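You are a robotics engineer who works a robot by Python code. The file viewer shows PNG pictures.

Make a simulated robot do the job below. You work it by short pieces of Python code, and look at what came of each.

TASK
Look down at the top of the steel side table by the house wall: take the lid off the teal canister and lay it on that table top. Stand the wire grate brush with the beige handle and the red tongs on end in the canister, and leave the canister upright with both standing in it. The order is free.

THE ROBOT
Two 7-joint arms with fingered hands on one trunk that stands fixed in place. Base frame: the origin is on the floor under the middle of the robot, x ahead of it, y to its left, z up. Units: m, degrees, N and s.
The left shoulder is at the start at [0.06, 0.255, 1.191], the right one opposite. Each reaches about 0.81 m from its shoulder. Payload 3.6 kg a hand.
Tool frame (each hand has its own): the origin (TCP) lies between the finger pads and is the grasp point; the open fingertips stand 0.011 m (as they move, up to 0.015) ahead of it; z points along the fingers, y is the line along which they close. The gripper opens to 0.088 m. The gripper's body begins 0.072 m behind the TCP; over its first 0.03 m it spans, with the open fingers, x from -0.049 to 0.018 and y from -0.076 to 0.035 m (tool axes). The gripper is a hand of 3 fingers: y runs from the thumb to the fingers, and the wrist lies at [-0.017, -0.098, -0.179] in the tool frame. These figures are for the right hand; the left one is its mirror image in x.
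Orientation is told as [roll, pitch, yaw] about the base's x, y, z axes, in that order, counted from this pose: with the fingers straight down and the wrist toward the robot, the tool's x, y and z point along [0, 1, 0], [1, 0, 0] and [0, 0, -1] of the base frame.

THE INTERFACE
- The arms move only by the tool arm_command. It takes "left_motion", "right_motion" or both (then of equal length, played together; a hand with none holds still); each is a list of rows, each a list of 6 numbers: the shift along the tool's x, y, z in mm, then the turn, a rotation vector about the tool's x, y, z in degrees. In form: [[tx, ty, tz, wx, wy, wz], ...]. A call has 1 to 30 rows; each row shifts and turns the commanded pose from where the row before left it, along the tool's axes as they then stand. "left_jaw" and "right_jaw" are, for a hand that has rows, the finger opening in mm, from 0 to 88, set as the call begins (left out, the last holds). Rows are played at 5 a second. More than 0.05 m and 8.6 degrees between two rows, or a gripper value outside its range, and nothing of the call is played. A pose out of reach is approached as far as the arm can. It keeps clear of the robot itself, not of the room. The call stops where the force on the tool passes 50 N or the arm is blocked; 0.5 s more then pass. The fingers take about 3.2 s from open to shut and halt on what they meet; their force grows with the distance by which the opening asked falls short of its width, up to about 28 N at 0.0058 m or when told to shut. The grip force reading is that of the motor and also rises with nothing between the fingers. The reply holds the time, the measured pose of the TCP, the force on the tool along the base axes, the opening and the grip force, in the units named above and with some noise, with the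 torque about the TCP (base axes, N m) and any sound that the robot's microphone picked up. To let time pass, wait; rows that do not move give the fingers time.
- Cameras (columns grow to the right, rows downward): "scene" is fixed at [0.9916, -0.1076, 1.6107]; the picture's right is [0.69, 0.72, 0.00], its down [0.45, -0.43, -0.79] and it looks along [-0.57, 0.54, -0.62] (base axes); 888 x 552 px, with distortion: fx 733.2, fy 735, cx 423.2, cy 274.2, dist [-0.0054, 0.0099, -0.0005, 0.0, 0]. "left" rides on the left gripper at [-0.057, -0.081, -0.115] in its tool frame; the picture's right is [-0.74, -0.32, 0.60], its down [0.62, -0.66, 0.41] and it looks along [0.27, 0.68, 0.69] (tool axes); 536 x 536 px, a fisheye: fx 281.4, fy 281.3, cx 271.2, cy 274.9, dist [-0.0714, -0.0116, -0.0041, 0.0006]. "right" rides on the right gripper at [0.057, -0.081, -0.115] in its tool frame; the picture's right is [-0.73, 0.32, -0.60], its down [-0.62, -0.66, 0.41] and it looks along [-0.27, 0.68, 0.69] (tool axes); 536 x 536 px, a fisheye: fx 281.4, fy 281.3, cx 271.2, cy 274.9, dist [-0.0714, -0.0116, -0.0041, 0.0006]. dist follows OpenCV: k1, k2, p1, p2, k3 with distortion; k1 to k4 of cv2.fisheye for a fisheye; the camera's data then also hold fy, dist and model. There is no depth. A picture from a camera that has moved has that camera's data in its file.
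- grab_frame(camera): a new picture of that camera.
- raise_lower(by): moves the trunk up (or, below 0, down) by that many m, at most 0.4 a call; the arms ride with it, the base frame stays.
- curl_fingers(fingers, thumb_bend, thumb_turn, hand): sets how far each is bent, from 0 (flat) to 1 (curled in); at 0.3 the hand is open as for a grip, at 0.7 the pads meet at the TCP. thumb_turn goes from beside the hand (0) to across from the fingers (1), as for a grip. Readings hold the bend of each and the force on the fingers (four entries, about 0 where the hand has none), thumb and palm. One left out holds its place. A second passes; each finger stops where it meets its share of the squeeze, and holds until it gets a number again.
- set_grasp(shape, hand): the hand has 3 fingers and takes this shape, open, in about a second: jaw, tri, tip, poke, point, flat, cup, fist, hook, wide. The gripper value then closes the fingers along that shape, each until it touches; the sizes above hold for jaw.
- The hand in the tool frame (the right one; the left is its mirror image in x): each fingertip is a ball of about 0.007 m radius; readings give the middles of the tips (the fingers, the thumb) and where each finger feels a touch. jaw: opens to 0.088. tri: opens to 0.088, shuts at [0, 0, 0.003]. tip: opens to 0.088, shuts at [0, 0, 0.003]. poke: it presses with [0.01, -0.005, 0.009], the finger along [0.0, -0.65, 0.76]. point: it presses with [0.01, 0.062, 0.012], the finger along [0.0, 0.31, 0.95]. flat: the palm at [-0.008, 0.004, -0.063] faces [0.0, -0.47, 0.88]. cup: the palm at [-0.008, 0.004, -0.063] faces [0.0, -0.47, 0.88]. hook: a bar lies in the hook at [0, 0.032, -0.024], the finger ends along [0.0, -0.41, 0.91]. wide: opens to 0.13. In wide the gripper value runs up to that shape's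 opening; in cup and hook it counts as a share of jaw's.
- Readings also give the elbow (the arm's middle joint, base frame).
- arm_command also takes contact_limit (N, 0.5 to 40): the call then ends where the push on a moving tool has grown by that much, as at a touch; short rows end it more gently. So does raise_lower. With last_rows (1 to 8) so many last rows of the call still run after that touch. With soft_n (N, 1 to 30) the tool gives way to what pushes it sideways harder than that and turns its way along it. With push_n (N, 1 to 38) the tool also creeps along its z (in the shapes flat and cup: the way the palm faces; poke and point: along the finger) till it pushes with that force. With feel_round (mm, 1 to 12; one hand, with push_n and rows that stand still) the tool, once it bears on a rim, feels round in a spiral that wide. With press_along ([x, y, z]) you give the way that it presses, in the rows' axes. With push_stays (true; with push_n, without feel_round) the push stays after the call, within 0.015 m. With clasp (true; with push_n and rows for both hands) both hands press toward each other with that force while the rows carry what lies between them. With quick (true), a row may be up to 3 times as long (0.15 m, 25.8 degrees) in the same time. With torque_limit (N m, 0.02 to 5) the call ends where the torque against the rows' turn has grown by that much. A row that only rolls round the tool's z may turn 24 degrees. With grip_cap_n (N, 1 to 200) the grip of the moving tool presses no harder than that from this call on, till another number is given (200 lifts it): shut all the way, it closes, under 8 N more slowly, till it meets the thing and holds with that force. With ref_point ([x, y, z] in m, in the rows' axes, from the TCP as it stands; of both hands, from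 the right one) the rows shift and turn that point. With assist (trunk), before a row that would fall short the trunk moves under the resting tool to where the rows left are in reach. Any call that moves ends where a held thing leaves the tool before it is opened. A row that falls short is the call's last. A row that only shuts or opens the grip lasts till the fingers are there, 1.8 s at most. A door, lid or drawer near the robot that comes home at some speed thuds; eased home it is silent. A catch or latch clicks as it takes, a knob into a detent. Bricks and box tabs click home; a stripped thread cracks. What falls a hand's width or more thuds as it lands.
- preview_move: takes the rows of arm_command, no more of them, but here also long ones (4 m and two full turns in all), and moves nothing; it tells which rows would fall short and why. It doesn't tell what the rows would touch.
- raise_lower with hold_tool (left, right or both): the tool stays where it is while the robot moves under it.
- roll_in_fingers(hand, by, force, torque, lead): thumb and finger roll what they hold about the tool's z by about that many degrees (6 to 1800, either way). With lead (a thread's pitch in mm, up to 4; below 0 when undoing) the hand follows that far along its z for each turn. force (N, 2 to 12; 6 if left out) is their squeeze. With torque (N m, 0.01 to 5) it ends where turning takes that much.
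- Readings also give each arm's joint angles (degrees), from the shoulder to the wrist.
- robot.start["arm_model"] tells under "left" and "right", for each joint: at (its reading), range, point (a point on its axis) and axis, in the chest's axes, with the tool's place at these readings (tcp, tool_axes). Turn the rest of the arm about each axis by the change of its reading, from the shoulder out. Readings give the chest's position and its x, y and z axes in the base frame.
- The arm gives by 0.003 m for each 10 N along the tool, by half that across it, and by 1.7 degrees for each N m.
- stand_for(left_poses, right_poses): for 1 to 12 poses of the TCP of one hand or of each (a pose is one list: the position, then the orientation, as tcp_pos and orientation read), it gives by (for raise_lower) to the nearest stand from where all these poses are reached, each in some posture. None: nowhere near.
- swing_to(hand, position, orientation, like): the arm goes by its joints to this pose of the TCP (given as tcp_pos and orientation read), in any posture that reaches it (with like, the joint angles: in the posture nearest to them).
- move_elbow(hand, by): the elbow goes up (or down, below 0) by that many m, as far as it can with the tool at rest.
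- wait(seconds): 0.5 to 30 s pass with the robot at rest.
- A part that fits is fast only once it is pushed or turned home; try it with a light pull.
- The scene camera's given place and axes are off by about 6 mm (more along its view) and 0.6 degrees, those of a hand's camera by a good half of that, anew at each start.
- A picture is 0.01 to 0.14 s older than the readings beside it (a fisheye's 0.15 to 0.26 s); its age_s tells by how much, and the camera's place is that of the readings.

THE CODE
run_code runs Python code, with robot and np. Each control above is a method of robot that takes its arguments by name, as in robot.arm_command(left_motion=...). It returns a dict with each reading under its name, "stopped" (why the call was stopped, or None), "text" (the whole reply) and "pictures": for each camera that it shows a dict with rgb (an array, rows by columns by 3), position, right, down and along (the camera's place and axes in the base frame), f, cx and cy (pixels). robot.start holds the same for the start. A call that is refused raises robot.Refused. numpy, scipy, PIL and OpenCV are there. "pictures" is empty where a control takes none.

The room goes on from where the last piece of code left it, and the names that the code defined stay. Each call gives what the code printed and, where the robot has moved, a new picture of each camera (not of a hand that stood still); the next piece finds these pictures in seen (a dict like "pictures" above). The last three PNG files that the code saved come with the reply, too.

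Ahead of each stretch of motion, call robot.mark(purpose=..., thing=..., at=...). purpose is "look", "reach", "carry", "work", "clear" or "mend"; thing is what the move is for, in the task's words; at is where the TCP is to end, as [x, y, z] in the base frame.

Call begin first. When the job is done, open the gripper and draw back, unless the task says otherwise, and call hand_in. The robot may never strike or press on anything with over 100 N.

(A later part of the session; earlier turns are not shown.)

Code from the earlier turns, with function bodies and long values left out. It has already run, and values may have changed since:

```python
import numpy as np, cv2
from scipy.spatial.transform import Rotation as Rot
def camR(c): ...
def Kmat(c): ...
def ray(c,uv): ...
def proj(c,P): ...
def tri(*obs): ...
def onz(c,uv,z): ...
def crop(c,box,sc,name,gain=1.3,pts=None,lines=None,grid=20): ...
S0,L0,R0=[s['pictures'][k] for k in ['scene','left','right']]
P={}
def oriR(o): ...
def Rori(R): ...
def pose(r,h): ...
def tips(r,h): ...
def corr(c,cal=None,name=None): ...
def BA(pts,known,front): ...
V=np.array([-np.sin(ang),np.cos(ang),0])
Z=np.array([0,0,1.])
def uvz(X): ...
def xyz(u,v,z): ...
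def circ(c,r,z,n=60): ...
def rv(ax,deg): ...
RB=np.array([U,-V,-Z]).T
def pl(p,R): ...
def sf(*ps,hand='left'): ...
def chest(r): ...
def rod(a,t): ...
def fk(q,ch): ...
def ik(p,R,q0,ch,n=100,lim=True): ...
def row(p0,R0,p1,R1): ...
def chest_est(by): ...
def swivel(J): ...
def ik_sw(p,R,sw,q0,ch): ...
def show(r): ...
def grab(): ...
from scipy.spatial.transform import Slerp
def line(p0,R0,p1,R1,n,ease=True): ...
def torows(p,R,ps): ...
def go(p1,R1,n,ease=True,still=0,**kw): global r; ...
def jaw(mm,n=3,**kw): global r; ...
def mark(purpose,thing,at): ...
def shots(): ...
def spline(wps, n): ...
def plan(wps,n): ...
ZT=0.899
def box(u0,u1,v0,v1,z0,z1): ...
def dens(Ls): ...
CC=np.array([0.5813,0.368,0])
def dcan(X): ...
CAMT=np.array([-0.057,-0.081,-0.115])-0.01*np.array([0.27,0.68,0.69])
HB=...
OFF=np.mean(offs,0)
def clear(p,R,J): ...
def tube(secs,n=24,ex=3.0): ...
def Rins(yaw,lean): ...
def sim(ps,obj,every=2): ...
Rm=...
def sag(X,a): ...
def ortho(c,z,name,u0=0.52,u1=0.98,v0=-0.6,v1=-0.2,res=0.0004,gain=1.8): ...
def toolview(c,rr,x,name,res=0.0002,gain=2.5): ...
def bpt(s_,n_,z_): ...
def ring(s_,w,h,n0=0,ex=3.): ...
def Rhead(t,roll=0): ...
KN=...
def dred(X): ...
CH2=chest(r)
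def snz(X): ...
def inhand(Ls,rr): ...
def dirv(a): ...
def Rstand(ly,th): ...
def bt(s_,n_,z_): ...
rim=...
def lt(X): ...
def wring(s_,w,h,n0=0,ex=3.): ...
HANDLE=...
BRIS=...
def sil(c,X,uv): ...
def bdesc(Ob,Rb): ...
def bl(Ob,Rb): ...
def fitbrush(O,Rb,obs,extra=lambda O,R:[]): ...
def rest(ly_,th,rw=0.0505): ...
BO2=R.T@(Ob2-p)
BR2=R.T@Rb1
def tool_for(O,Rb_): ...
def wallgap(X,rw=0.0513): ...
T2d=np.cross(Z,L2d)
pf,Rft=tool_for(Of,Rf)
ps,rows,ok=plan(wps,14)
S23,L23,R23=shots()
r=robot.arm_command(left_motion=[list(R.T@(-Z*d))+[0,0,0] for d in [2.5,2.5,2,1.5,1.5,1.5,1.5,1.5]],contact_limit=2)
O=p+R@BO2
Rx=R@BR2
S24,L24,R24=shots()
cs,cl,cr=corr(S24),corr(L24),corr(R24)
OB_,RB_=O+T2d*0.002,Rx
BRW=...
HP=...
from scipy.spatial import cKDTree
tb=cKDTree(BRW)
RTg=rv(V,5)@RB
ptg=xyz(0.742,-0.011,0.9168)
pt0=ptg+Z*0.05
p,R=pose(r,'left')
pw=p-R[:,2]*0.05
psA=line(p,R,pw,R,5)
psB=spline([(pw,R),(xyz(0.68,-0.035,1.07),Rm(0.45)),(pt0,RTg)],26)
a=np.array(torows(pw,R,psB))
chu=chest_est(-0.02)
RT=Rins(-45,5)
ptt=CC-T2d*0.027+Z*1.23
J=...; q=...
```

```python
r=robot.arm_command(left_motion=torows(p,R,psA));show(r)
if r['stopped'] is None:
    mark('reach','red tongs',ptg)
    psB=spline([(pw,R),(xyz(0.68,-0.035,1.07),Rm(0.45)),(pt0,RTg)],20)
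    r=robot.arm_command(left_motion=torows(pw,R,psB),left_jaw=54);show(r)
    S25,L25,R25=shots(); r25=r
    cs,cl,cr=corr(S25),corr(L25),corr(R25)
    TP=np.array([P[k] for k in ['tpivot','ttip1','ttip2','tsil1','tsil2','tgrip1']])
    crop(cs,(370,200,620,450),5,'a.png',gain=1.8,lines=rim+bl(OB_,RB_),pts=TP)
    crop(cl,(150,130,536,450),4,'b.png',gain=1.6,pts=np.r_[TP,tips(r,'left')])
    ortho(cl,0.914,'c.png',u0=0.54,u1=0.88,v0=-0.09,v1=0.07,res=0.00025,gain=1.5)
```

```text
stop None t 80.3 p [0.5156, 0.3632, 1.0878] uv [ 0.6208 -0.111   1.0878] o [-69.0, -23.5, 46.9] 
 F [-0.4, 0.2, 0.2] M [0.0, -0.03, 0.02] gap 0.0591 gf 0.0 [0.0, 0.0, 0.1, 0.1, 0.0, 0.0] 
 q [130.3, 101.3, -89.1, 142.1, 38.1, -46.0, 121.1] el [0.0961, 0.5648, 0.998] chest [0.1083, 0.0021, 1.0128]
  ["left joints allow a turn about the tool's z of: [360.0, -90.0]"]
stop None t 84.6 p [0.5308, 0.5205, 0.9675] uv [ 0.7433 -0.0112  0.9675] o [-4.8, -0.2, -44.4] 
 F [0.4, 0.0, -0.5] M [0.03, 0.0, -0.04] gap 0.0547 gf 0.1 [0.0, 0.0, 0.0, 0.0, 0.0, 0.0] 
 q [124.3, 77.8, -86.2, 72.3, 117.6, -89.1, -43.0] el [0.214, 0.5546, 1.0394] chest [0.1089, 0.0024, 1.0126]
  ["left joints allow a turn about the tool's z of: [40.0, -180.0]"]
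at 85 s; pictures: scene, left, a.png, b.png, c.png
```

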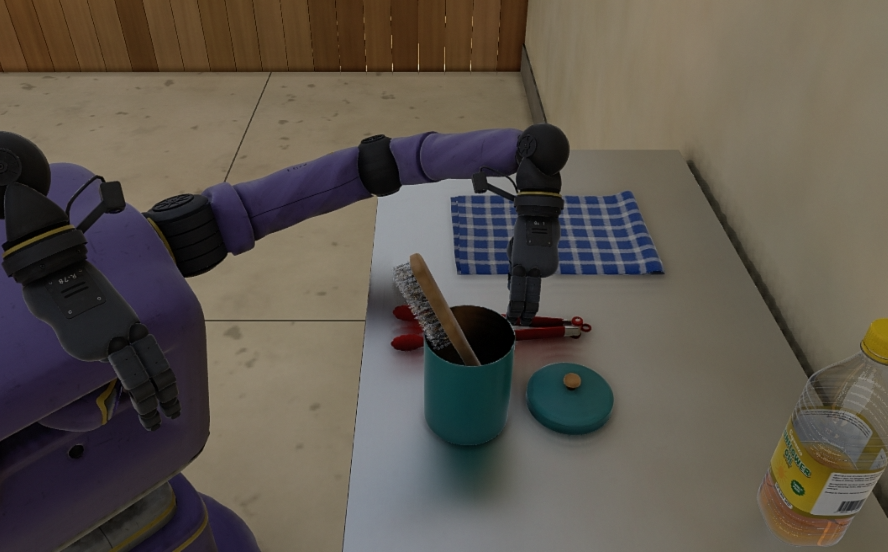

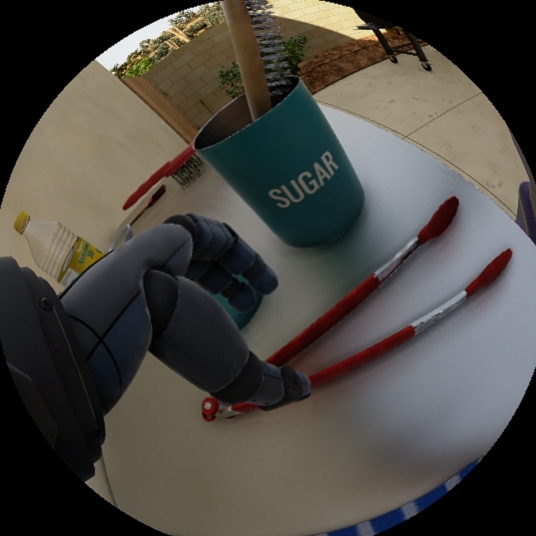

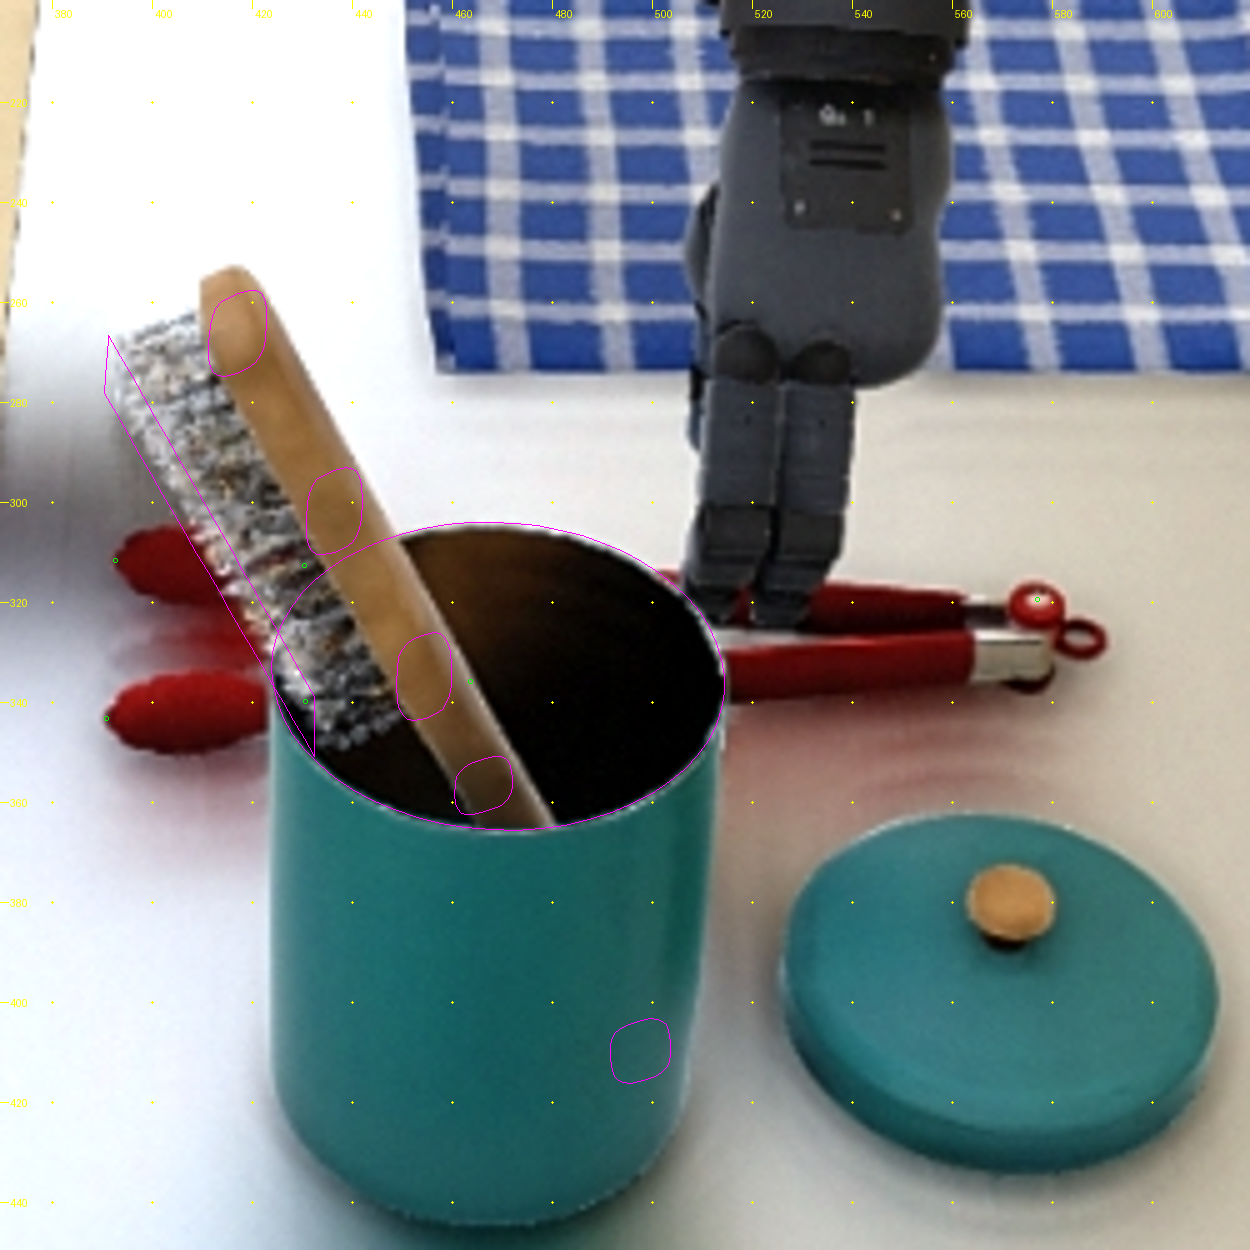

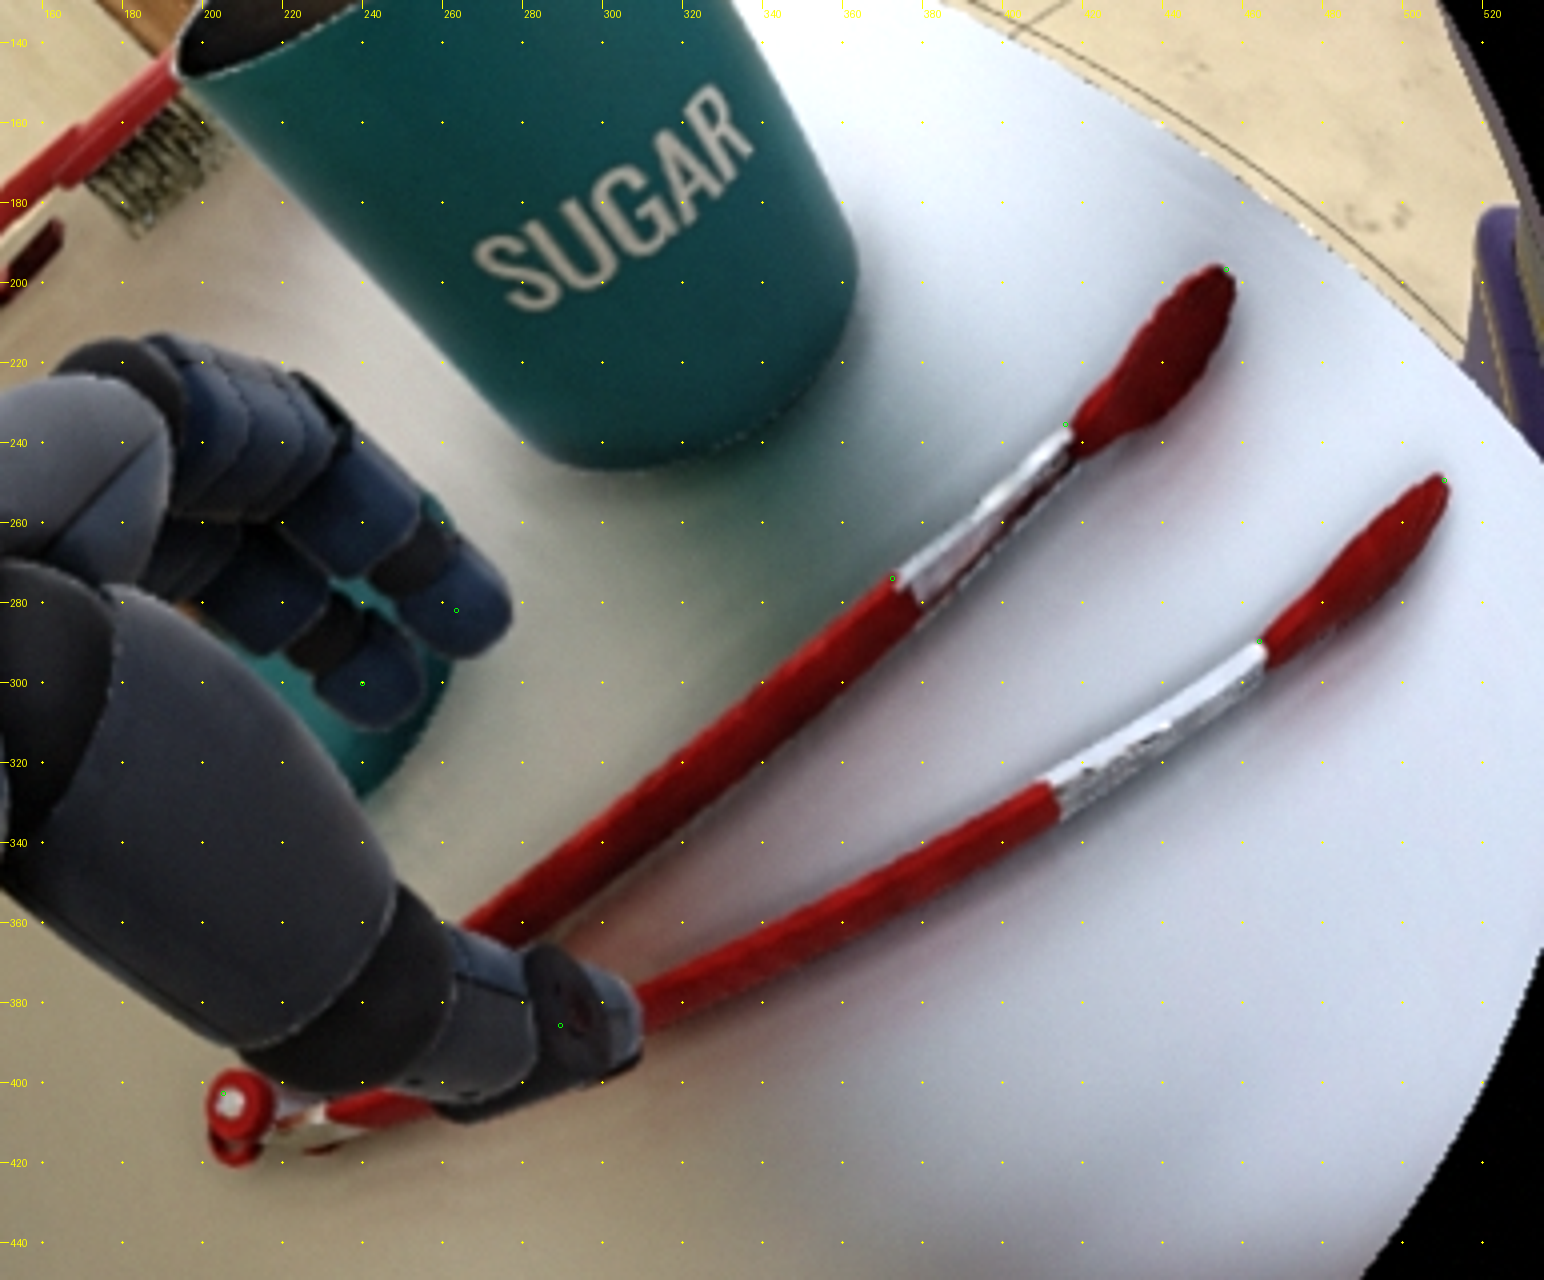

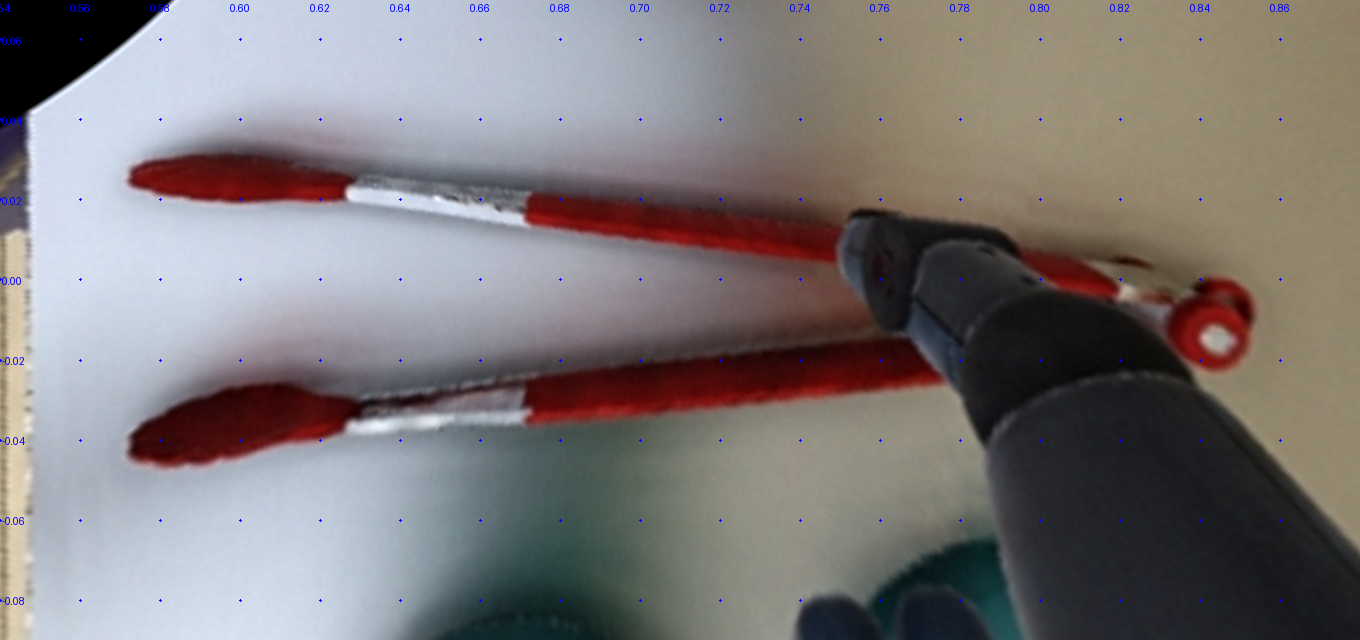

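```python
def onv(c,uv,v):
    d=ray(c,uv);return uvz(c['position']+d*(v-c['position']@V)/(d@V))
for uv,v in [((520,334.7),-0.023),((520,320),0.009),((540,333),-0.020),((407,342),-0.040),((407,312.7),0.0245),((407,334),-0.040),((407,350),-0.040)]: print(onv(corr(S0),uv,v))
ptg=xyz(0.740,-0.009,0.9168)
r=robot.arm_command(left_motion=torows(pt0,RTg,line(pt0,RTg,ptg,RTg,8)));show(r)
S26,L26,R26=shots(); r26=r
cs,cl,cr=corr(S26),corr(L26),corr(R26)
print(uvz(tips(r,'left')))
crop(cs,(480,290,600,370),9,'a.png',gain=1.8,pts=tips(r,'left'))
crop(cl,(150,130,536,450),4,'b.png',gain=1.8,pts=np.r_[TP,tips(r,'left')],lines=dens([[xyz(0.672,-0.031,z),xyz(0.81,-0.0145,z)] for z in (0.9055,0.9225)]+[[xyz(0.672,0.0175,z),xyz(0.81,0.001,z)] for z in (0.9055,0.9225)]))
```

```text
[ 0.7523 -0.023   0.9118]
[0.7555 0.009  0.9109]
[ 0.7807 -0.02    0.9123]
[ 0.5938 -0.04    0.9135]
[0.5923 0.0245 0.9111]
[ 0.594  -0.04    0.9285]
[ 0.5935 -0.04    0.8982]
stop None t 86.5 p [0.5284, 0.5203, 0.9166] uv [ 0.7415 -0.0096  0.9166] o [-4.8, -0.2, -44.4] 
 F [-0.6, 0.3, 0.7] M [0.02, -0.02, 0.0] gap 0.0547 gf 0.1 [0.0, 0.2, 0.1, 0.0, 0.0, 0.0] 
 q [117.8, 81.3, -87.4, 77.0, 118.9, -81.8, -45.6] el [0.1984, 0.5603, 1.0255] chest [0.1088, 0.0024, 1.0126]
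  ["left joints allow a turn about the tool's z of: [50.0, -190.0]"]
[[ 0.7313 -0.0433  0.9141]
 [ 0.752  -0.0441  0.9124]
 [ 0.7409  0.0255  0.9136]]
at 87 s; pictures: scene, left, a.png, b.png
```

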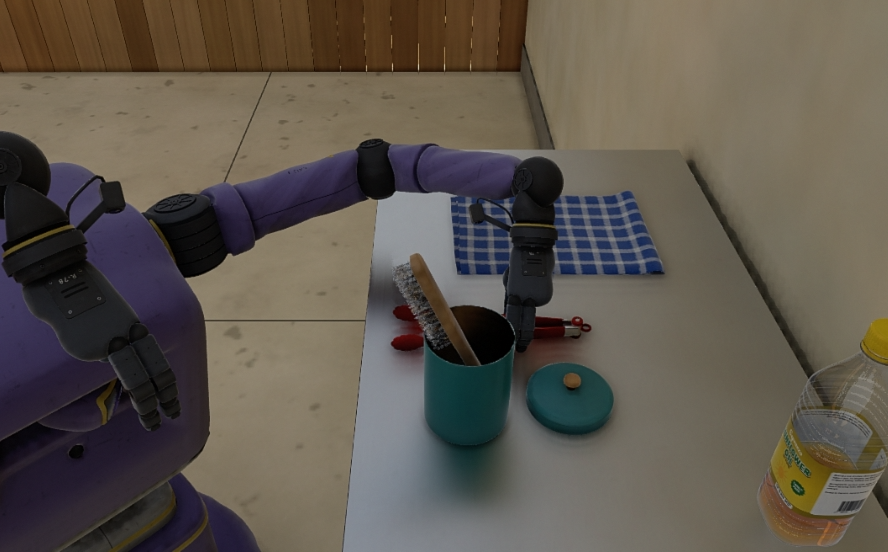

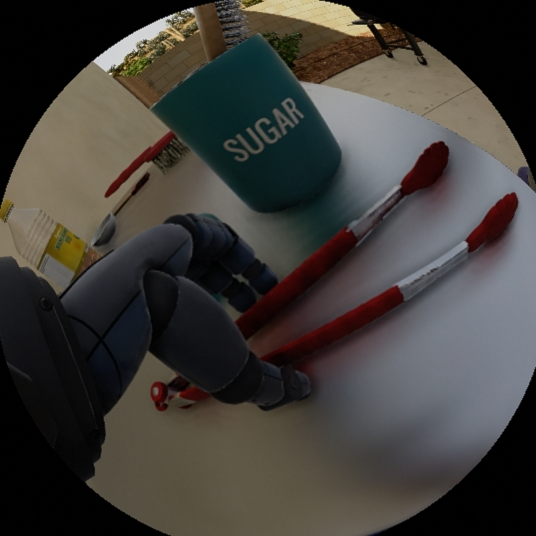

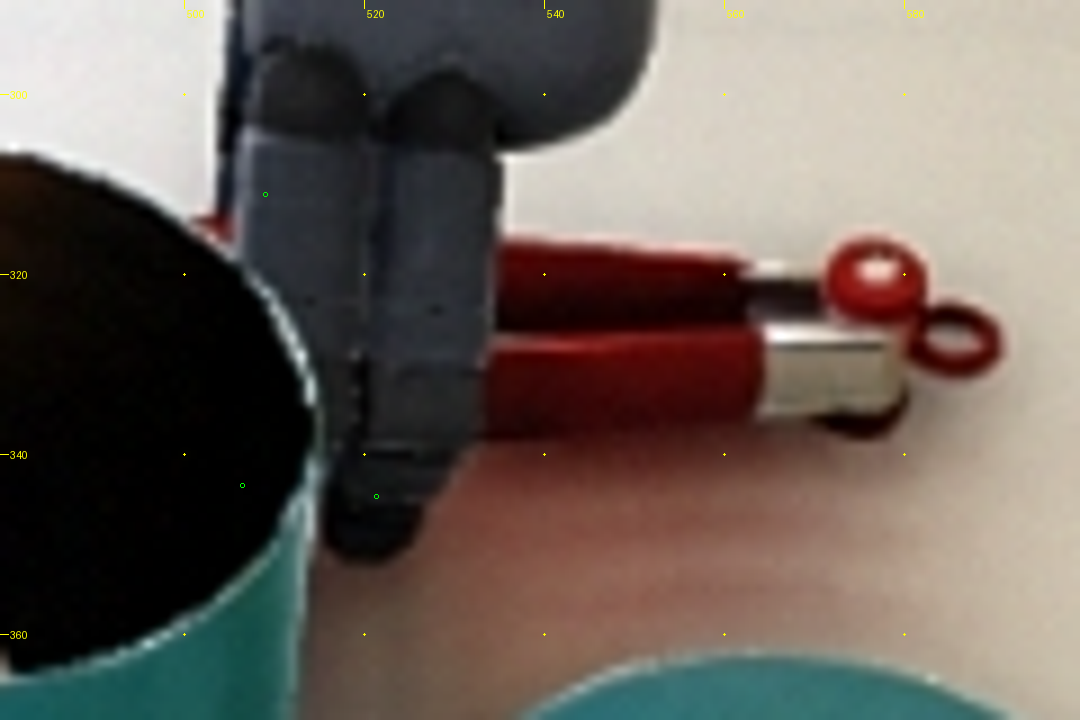

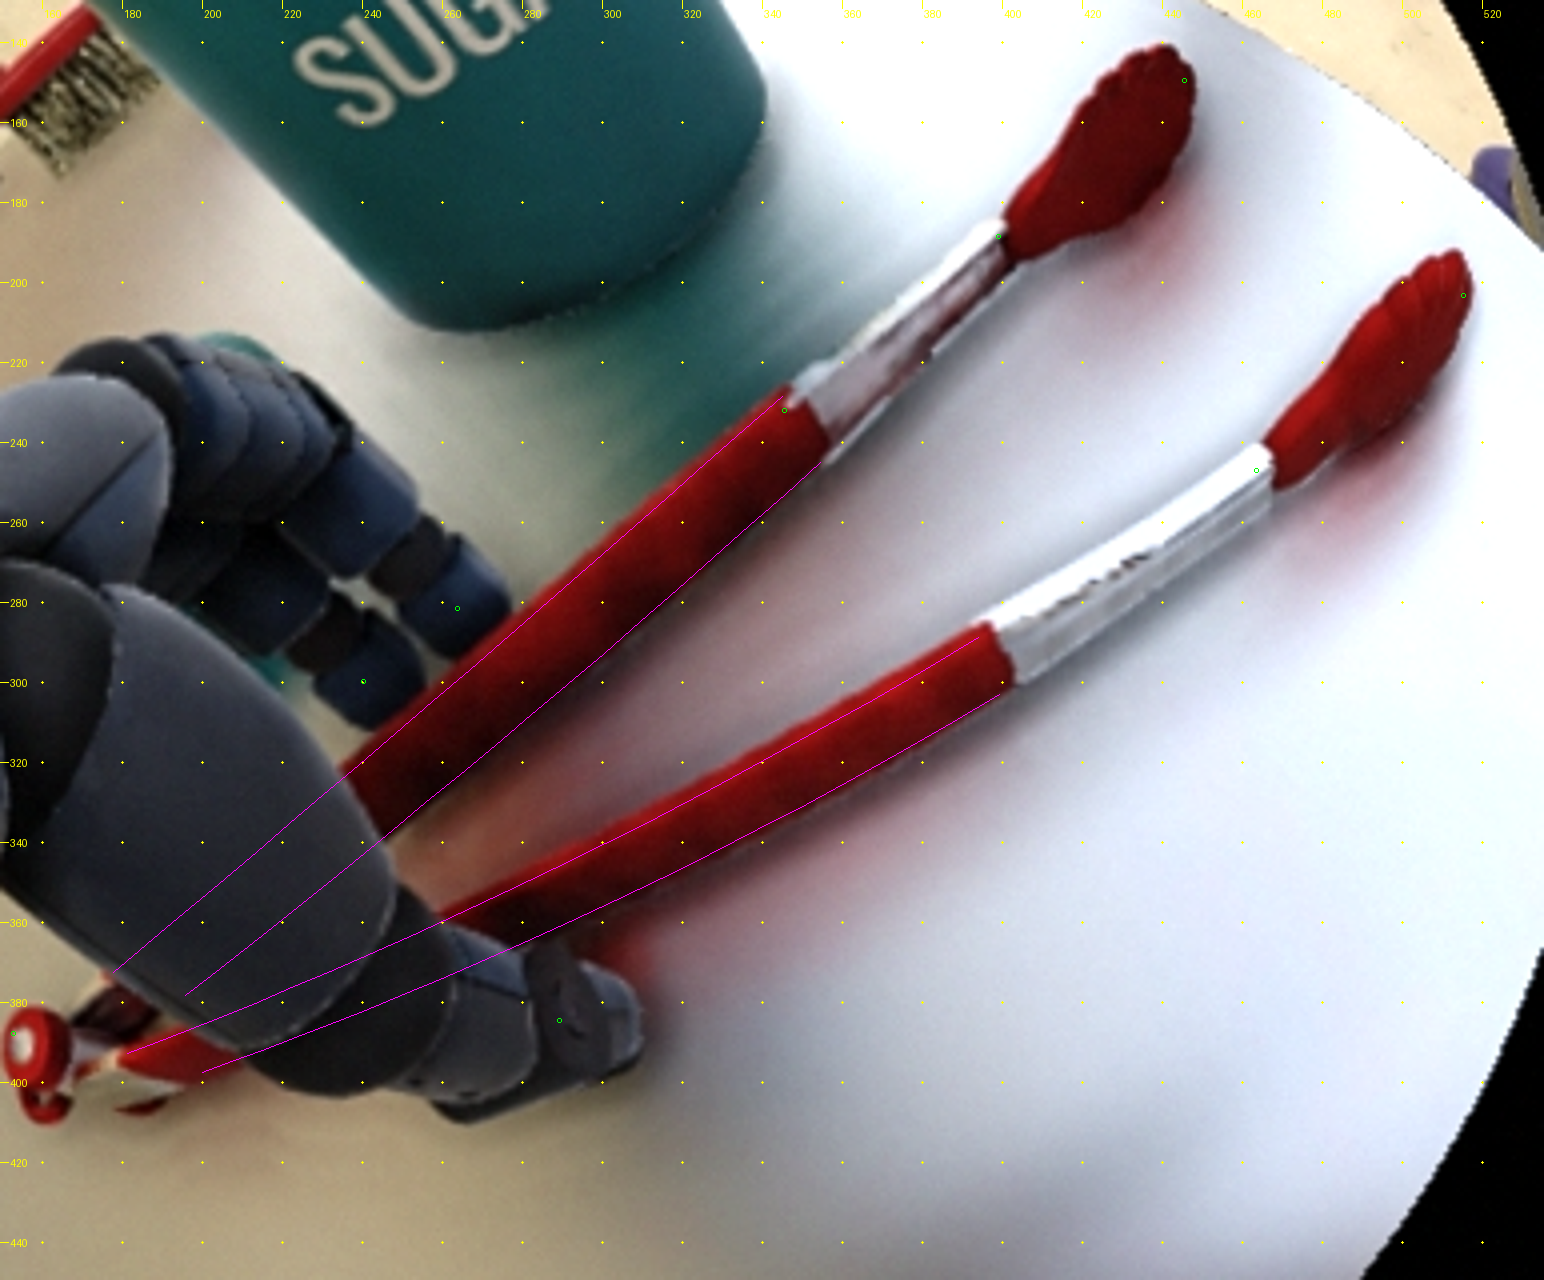

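```python
jaw(0,n=10,grip_cap_n=16);print(r.get('left_touch'),r.get('left_mean force'))
S27,L27,R27=shots(); r27=r
cs,cl,cr=corr(S27),corr(L27),corr(R27)
crop(cl,(140,130,536,450),3,'b.png',gain=1.8,pts=tips(r,'left'))
```

```text
stop None t 90.7 p [0.5285, 0.5203, 0.9164] uv [ 0.7416 -0.0097  0.9164] o [-4.9, -0.3, -44.4] 
 F [-0.6, -0.4, -0.4] M [0.02, 0.0, 0.05] gap 0.0122 gf 11.3 [5.2, 2.7, 0.0, 0.0, 7.7, 0.0] 
 q [117.8, 81.4, -87.4, 77.1, 118.9, -81.8, -45.6] el [0.1984, 0.5603, 1.0255] chest [0.1089, 0.0025, 1.0126]
  ["left joints allow a turn about the tool's z of: [50.0, -190.0]"]
[[-0.0101, 0.0087, 0.0026], [0.01, 0.0088, 0.0023], [-0.001, -0.0153, 0.0016]]
[[-0.0104, 0.0036, 0.0019], [0.0092, 0.003, 0.0019], [0.0002, -0.0097, 0.0019]] [0.34, -0.24, 0.05]
at 91 s; pictures: scene, left, b.png
```

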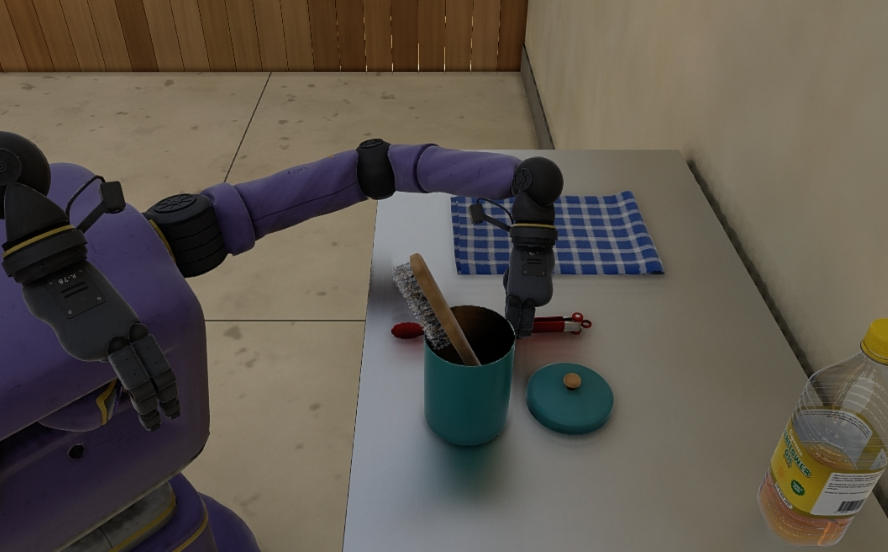

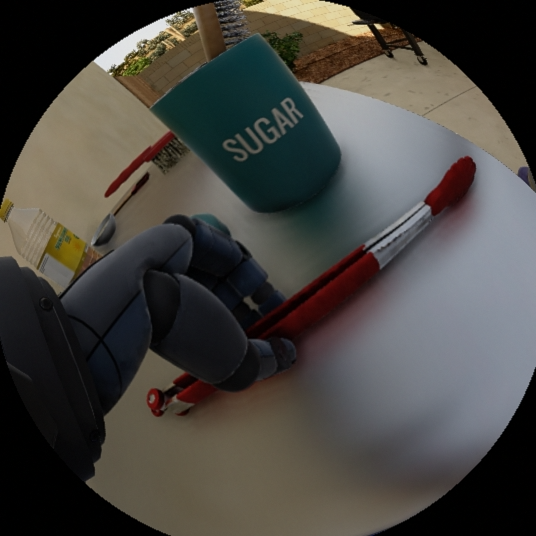

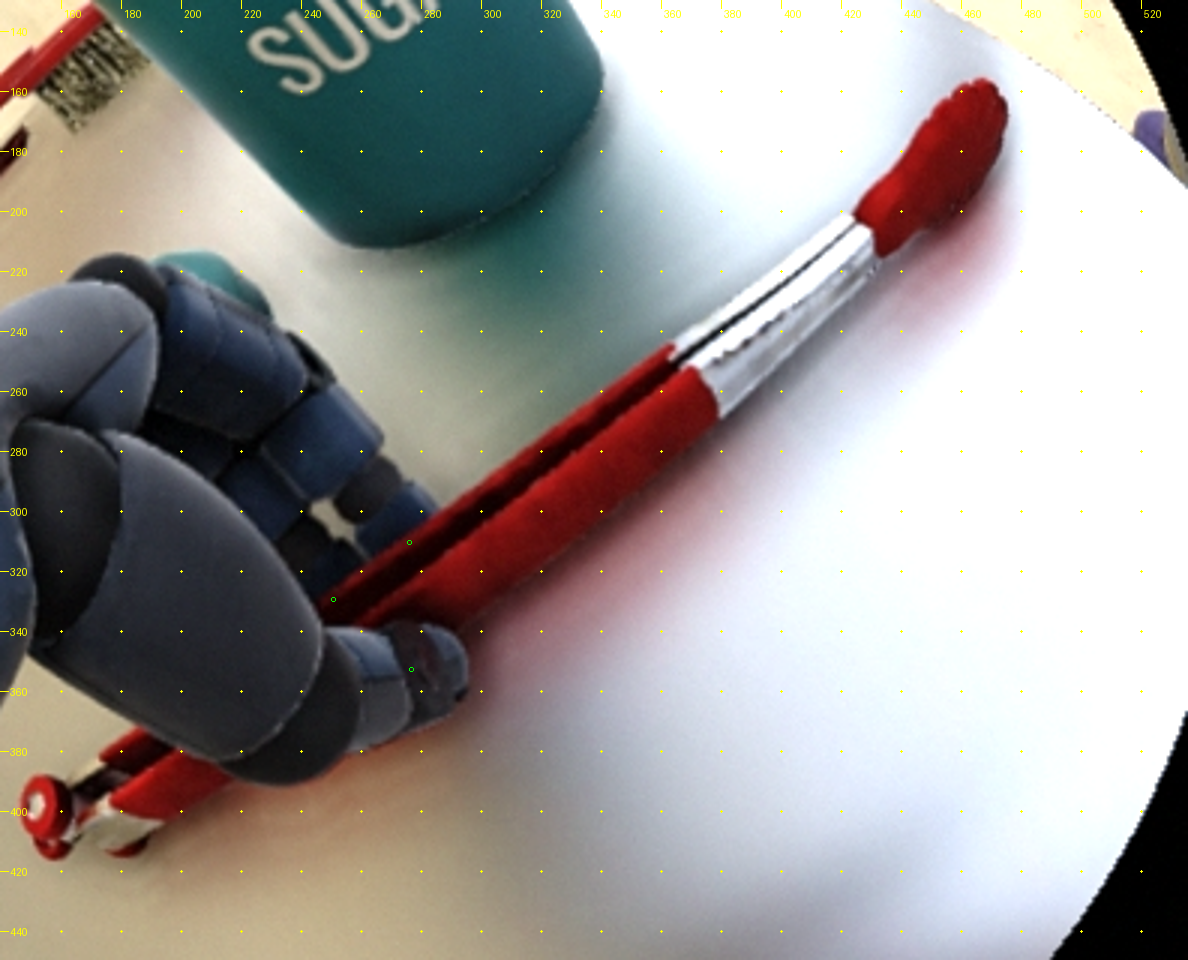

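```python
pT,RTm=pose(r,'left')
mark('carry','red tongs',CC-T2d*0.027+Z*1.07)
rows=[[0]*6]*2+torows(pT,RTm,line(pT,RTm,pT+Z*0.03,RTm,6))+[[0]*6]*2
r=robot.arm_command(left_motion=rows);show(r);print(r.get('left_touch'),r.get('left_mean force'),r['left_fingertips'])
S28,L28,R28=shots(); r28=r
cs,cl,cr=corr(S28),corr(L28),corr(R28)
crop(cl,(140,130,536,450),3,'b.png',gain=1.8,pts=tips(r,'left'))
crop(cs,(380,270,610,370),6,'a.png',gain=1.8,pts=tips(r,'left'))
```

```text
stop None t 92.8 p [0.527, 0.5192, 0.9461] uv [ 0.7397 -0.0094  0.9461] o [-4.8, -0.2, -44.5] 
 F [0.6, 0.4, -0.8] M [0.02, -0.05, -0.02] gap 0.0074 gf 15.8 [6.1, 8.3, 0.0, 0.0, 14.2, 0.0] 
 q [120.3, 79.8, -84.8, 75.3, 117.7, -86.2, -43.5] el [0.2066, 0.5542, 1.0322] chest [0.1089, 0.0025, 1.0126]
  ["left joints allow a turn about the tool's z of: [50.0, -180.0]"]
[[-0.0095, 0.0027, 0.0026], [0.0105, 0.0035, 0.0038], [0.0008, -0.0088, 0.0021]] [-0.35, 0.03, -1.17] [[-0.0108, 0.0083, 0.0026], [0.0097, 0.0076, 0.003], [-0.0002, -0.0146, 0.0018]]
at 93 s; pictures: scene, left, b.png, a.png
```

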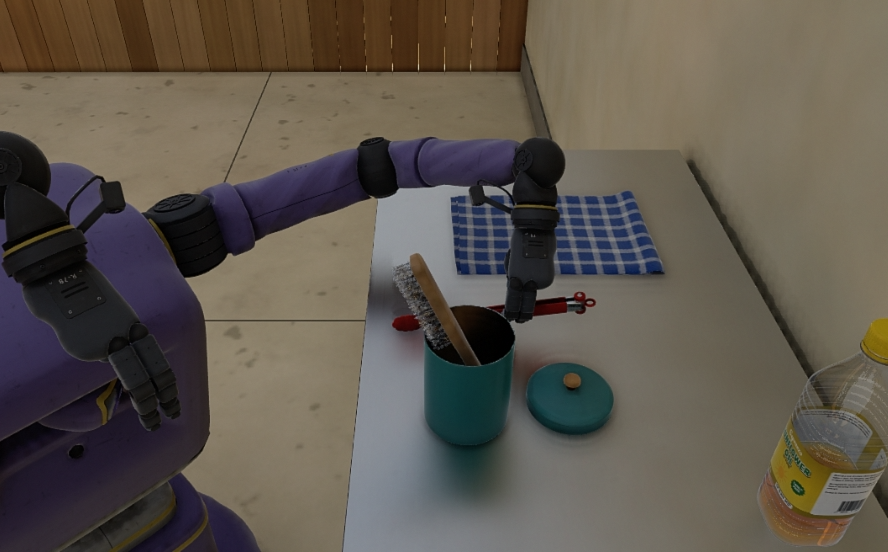

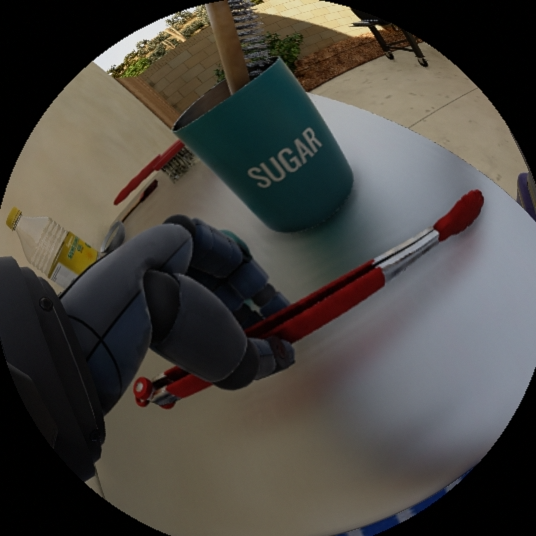

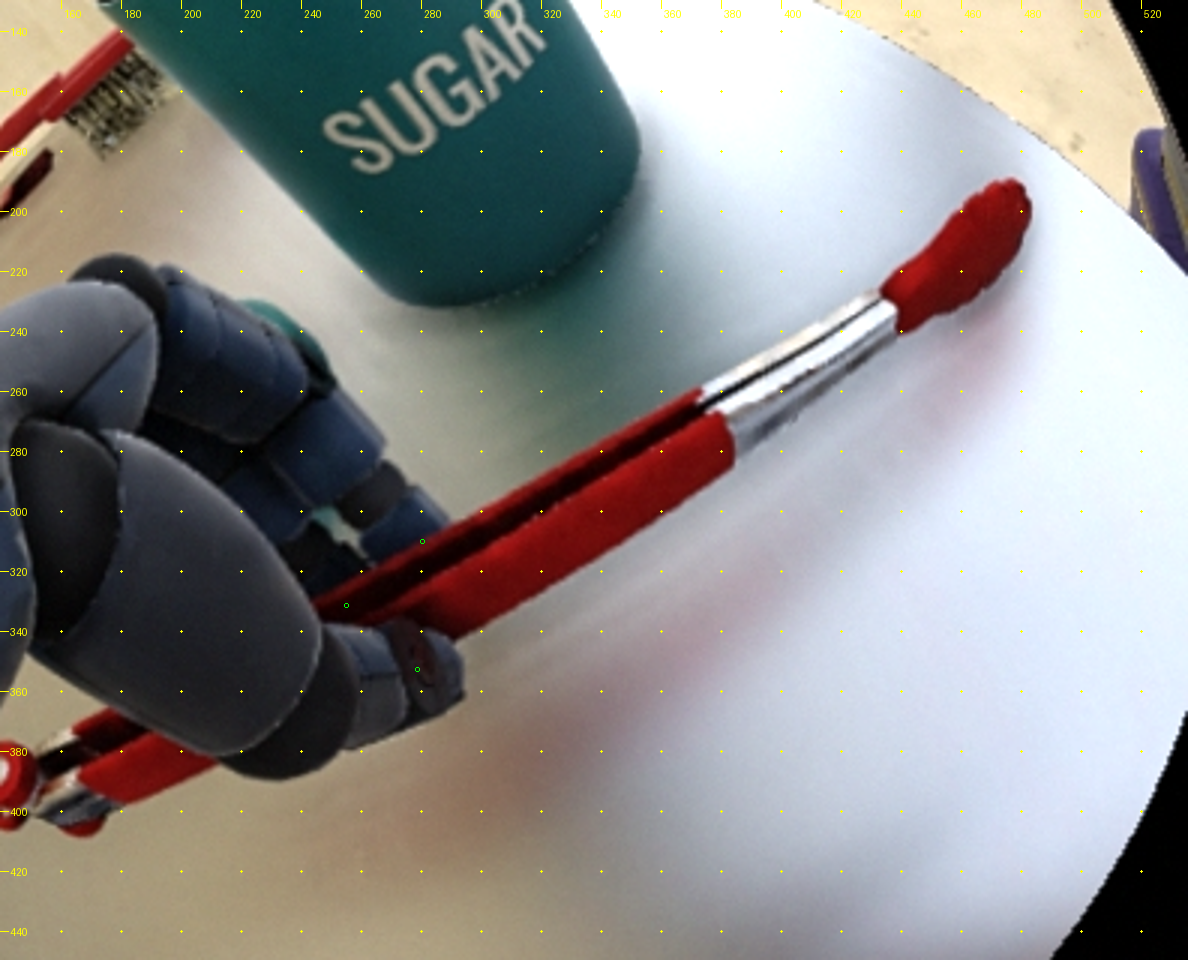

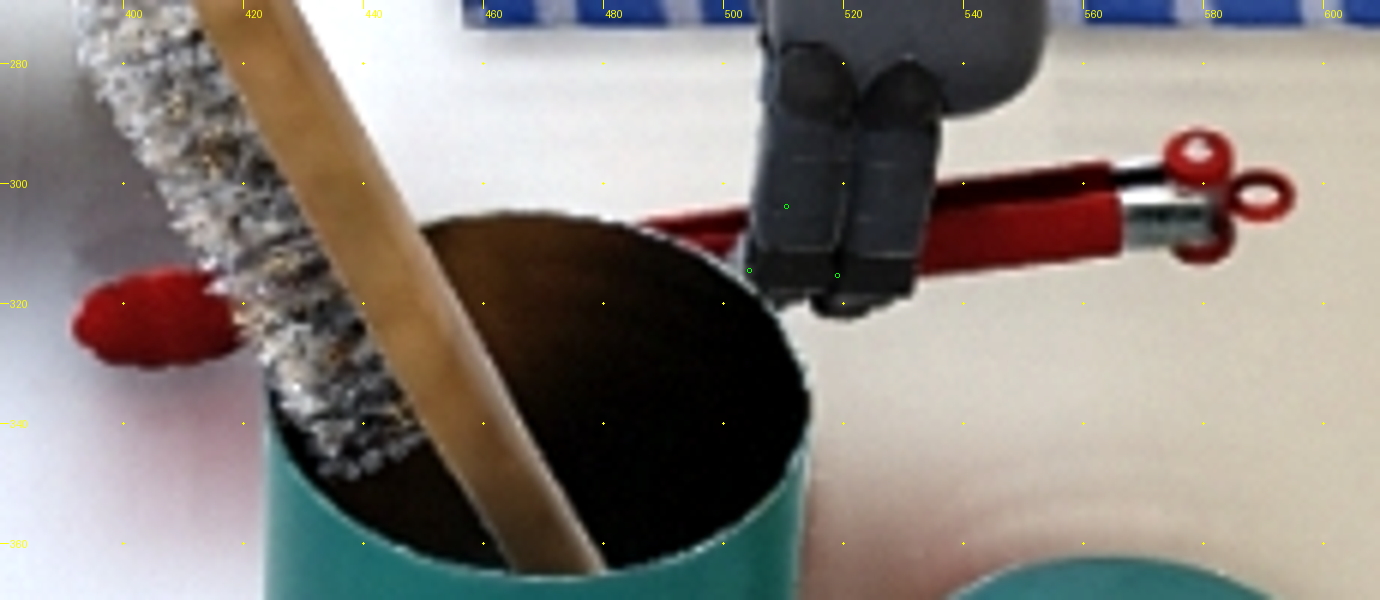

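```python
p,R=pose(r,'left')
te,e=tri((cs,(391.5,324)),(cl,(480.5,194)));print(uvz(te),e,R.T@(te-p))
rg,e=tri((cs,(589.5,302)),(cl,(142.5,399)));print(uvz(rg),e,R.T@(rg-p))
teT=R.T@(te-p); axT=R.T@(rg-te)/np.linalg.norm(rg-te); print(axT,np.degrees(np.arcsin((R@axT)[2])))
yT=np.array([0,1.,0]);yT-=axT*(axT@yT);yT/=np.linalg.norm(yT); TR=np.array([axT,yT,np.cross(axT,yT)]).T
tt=np.linspace(0,2*np.pi,25)
TM=np.r_[np.concatenate([np.c_[0.023+0.023*np.cos(tt),np.full(25,y),0.015*np.sin(tt)] for y in (-0.004,0.004)]),[[x,y,z] for x in np.linspace(0.05,0.26,22) for y in (-0.007,0.007) for z in (-0.009,0.009)],[[0.262,0,0.016],[0.262,0,-0.016],[0.283,0,0]]]
TT=teT+TM@TR.T
def Rtong(d2,phi): return rv(Z,d2-45.3)@rv(V,-phi)@RB@TR.T
phi0=np.degrees(np.arcsin((R@axT)[2])); print((p+TT@R.T)[:,2].min()-ZT)
n=22; ps=[]; Rres=R@Rtong(45.3,phi0).T; wres=Rot.from_matrix(Rres).as_rotvec()
for i in range(1,n+1):
    t=i/n;a=0.35*t+0.65*(1-np.cos(np.pi*t))/2
    phi=phi0+(90-phi0)*a; d2=45.3+(-35-45.3)*(0.35*a+0.65*a*a)
    RR=Rot.from_rotvec(wres*(1-a)).as_matrix()@Rtong(d2,phi)
    gap=np.interp(phi,[phi0,15,55,75,90],[0.009,0.004,0.004,0.009,0.016])
    pp=xyz(0.7397-0.055*a*a,-0.0094-0.012*a*a,0); pp[2]=ZT+gap-(TT@RR.T)[:,2].min(); ps.append((pp,RR))
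rows=torows(p,R,ps);a=np.array(rows);print(np.linalg.norm(a[:,3:],axis=1).max(),robot.preview_move(left_motion=rows)['text'])
sim(ps,np.r_[TT,HP],2)
q=np.array(r['left_joint angles']);CH2=chest(r)
for pp,RR in ps: q,e,J=ik(pp-RR@OFF,RR,q,CH2)
for b in np.linspace(0,0.145,9): q,e,J=ik(pp+Z*b-RR@OFF,RR,q,chest_est(b-0.18))
print('up',q.round(),uvz(J[3]),swivel(J)); chu=chest_est(0.145-0.18)
RT=Rtong(-40,90); ptt=CC-T2d*0.026+Z*1.06-RT@teT
for i,(p1,R1_) in enumerate(line(pp+Z*0.145,RR,ptt,RT,4)+line(ptt,RT,ptt-Z*0.16,RT,8)+line(ptt-Z*0.16,RT,ptt-Z*0.16-RT[:,2]*0.08,RT,4)):
    q,e,J=ik(p1-R1_@OFF,R1_,q,chu)
    if i%4==3: print('   ',q.round(),round(e,4),uvz(J[3]),round(swivel(J)),np.linalg.norm(J[5]-J[1]).round(3))
```

```text
[ 0.5715 -0.0104  0.9202] [array([0.1, 0.1]), array([ 0.2, -0.2])] [-0.1655  0.0004  0.0399]
[ 0.8463 -0.0073  0.9588] [array([ 0.1, -0.1]), array([ 0.2, -0.1])] [ 0.1052 -0.0017 -0.0215]
[ 0.9751 -0.0072 -0.2215] 7.995296692687561
0.009158528601121985
7.526484622810571 every row is in reach
left fingertips at the last pose, as now bent (base frame): [[0.494, 0.465, 1.075], [0.497, 0.462, 1.094], [0.508, 0.483, 1.085]]
[ 0.74  -0.009  0.953] [121.  80. -84.  77. 116. -86. -45.] 0.0001 sw -15 elz 1.032 [196. 125. 168.  68.] obj 47 6
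[ 0.739 -0.01   0.965] [123.  82. -83.  81. 113. -85. -47.] 0.0002 sw -17 elz 1.033 [198. 124. 172.  66.] obj 45 4
[ 0.737 -0.01   0.984] [125.  83. -82.  85. 111. -84. -51.] 0.0 sw -20 elz 1.034 [205. 126. 180.  67.] obj 43 4
[ 0.734 -0.011  1.005] [126.  85. -80.  89. 110. -83. -57.] 0.0 sw -22 elz 1.033 [216. 133. 192.  75.] obj 44 4
[ 0.729 -0.012  1.026] [127.  87. -78.  92. 112. -80. -68.] 0.0 sw -24 elz 1.03 [230. 144. 206.  89.] obj 46 4
[ 0.722 -0.013  1.044] [128.  90. -77.  94. 117. -77. -81.] 0.0 sw -26 elz 1.025 [245. 156. 219. 105.] obj 56 4
[ 0.714 -0.015  1.06 ] [128.  92. -77.  93. 127. -75. -98.] 0.0 sw -27 elz 1.021 [258. 169. 229. 123.] obj 60 6
[ 0.705 -0.017  1.071] [ 127.   93.  -79.   90.  138.  -76. -116.] 0.0 sw -26 elz 1.019 [267. 177. 233. 138.] obj 65 8
[ 0.697 -0.019  1.079] [ 127.   92.  -81.   85.  149.  -80. -131.] 0.0 sw -24 elz 1.019 [269. 181. 231. 149.] obj 69 12
[ 0.69  -0.02   1.083] [ 125.   90.  -82.   80.  158.  -86. -142.] 0.0 sw -22 elz 1.022 [268. 181. 225. 155.] obj 72 14
[ 0.685 -0.021  1.085] [ 124.   88.  -83.   77.  163.  -90. -148.] 0.0 sw -20 elz 1.024 [264. 179. 219. 157.] obj 63 16
up [ 118.   79.  -89.   65.  164.  -91. -152.] [0.5053 0.2792 1.1871] -16.00287708311808
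    [ 112.   66.  -85.   63.  164.  -85. -153.] 0.0002 [0.5309 0.2156 1.1951] -13 0.543
    [  98.   70.  -80.   68.  164.  -81. -161.] 0.0002 [0.5286 0.2306 1.1605] -8 0.529
    [  83.   70.  -74.   69.  164.  -79. -171.] 0.0002 [0.5265 0.2333 1.1289] -4 0.528
    [  72.   80.  -61.   74.  164.  -86. -169.] 0.0003 [0.5024 0.2859 1.1337] -6 0.516
at 93 s; pictures: scene
```

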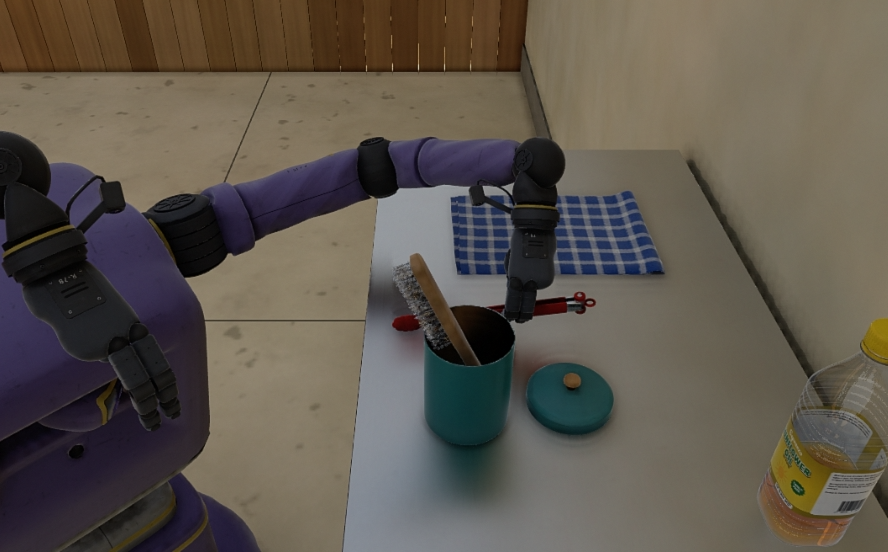

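```python
n=24; ps=[]
for i in range(1,n+1):
    t=i/n;a=0.35*t+0.65*(1-np.cos(np.pi*t))/2
    phi=phi0+(90-phi0)*a; d2=45.3+(-25-45.3)*(0.35*a+0.65*a*a)
    RR=Rot.from_rotvec(wres*(1-a)).as_matrix()@Rtong(d2,phi)
    gap=np.interp(phi,[phi0,15,55,75,90],[0.009,0.005,0.005,0.010,0.018])
    pp=xyz(0.7397-0.045*a*a,-0.0094-0.015*a*a,0); pp[2]=ZT+gap-(TT@RR.T)[:,2].min(); ps.append((pp,RR))
rows=torows(p,R,ps);t=robot.preview_move(left_motion=rows)['text'];print(t, min(dcan(pp+np.r_[TT,HP]@RR.T).min() for pp,RR in ps))
if t.startswith('every'):
    r=robot.arm_command(left_motion=rows,grip_cap_n=21);show(r);print(r.get('left_touch'))
    S29,L29,R29=shots(); r29=r
    cs,cl,cr=corr(S29),corr(L29),corr(R29);p,R=pose(r,'left')
    crop(cl,(100,130,536,450),3,'b.png',gain=1.8,pts=p+TT@R.T)
    crop(cs,(380,100,610,370),4,'a.png',gain=1.8,pts=p+TT@R.T)
```

```text
every row is in reach
left fingertips at the last pose, as now bent (base frame): [[0.504, 0.469, 1.077], [0.508, 0.467, 1.096], [0.515, 0.49, 1.087]] 0.04276933526443965
stop None t 98.1 p [0.5079, 0.4776, 1.0876] uv [ 0.6967 -0.0251  1.0876] o [77.3, 0.4, -115.2] 
 F [-0.8, 0.5, -0.9] M [0.01, 0.0, 0.01] gap 0.0049 gf 21.0 [8.9, 11.1, 0.0, 0.0, 20.0, 0.0] 
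 q [121.4, 92.3, -78.4, 84.3, 158.7, -78.7, -142.6] el [0.1415, 0.5655, 1.0175] chest [0.1087, 0.0026, 1.0126]
  ["left joints allow a turn about the tool's z of: [60.0, -10.0]"]
[[-0.0101, 0.0032, 0.0037], [0.0108, 0.0032, 0.0028], [0.0007, -0.0096, 0.0029]]
at 98 s; pictures: scene, left, b.png, a.png
```

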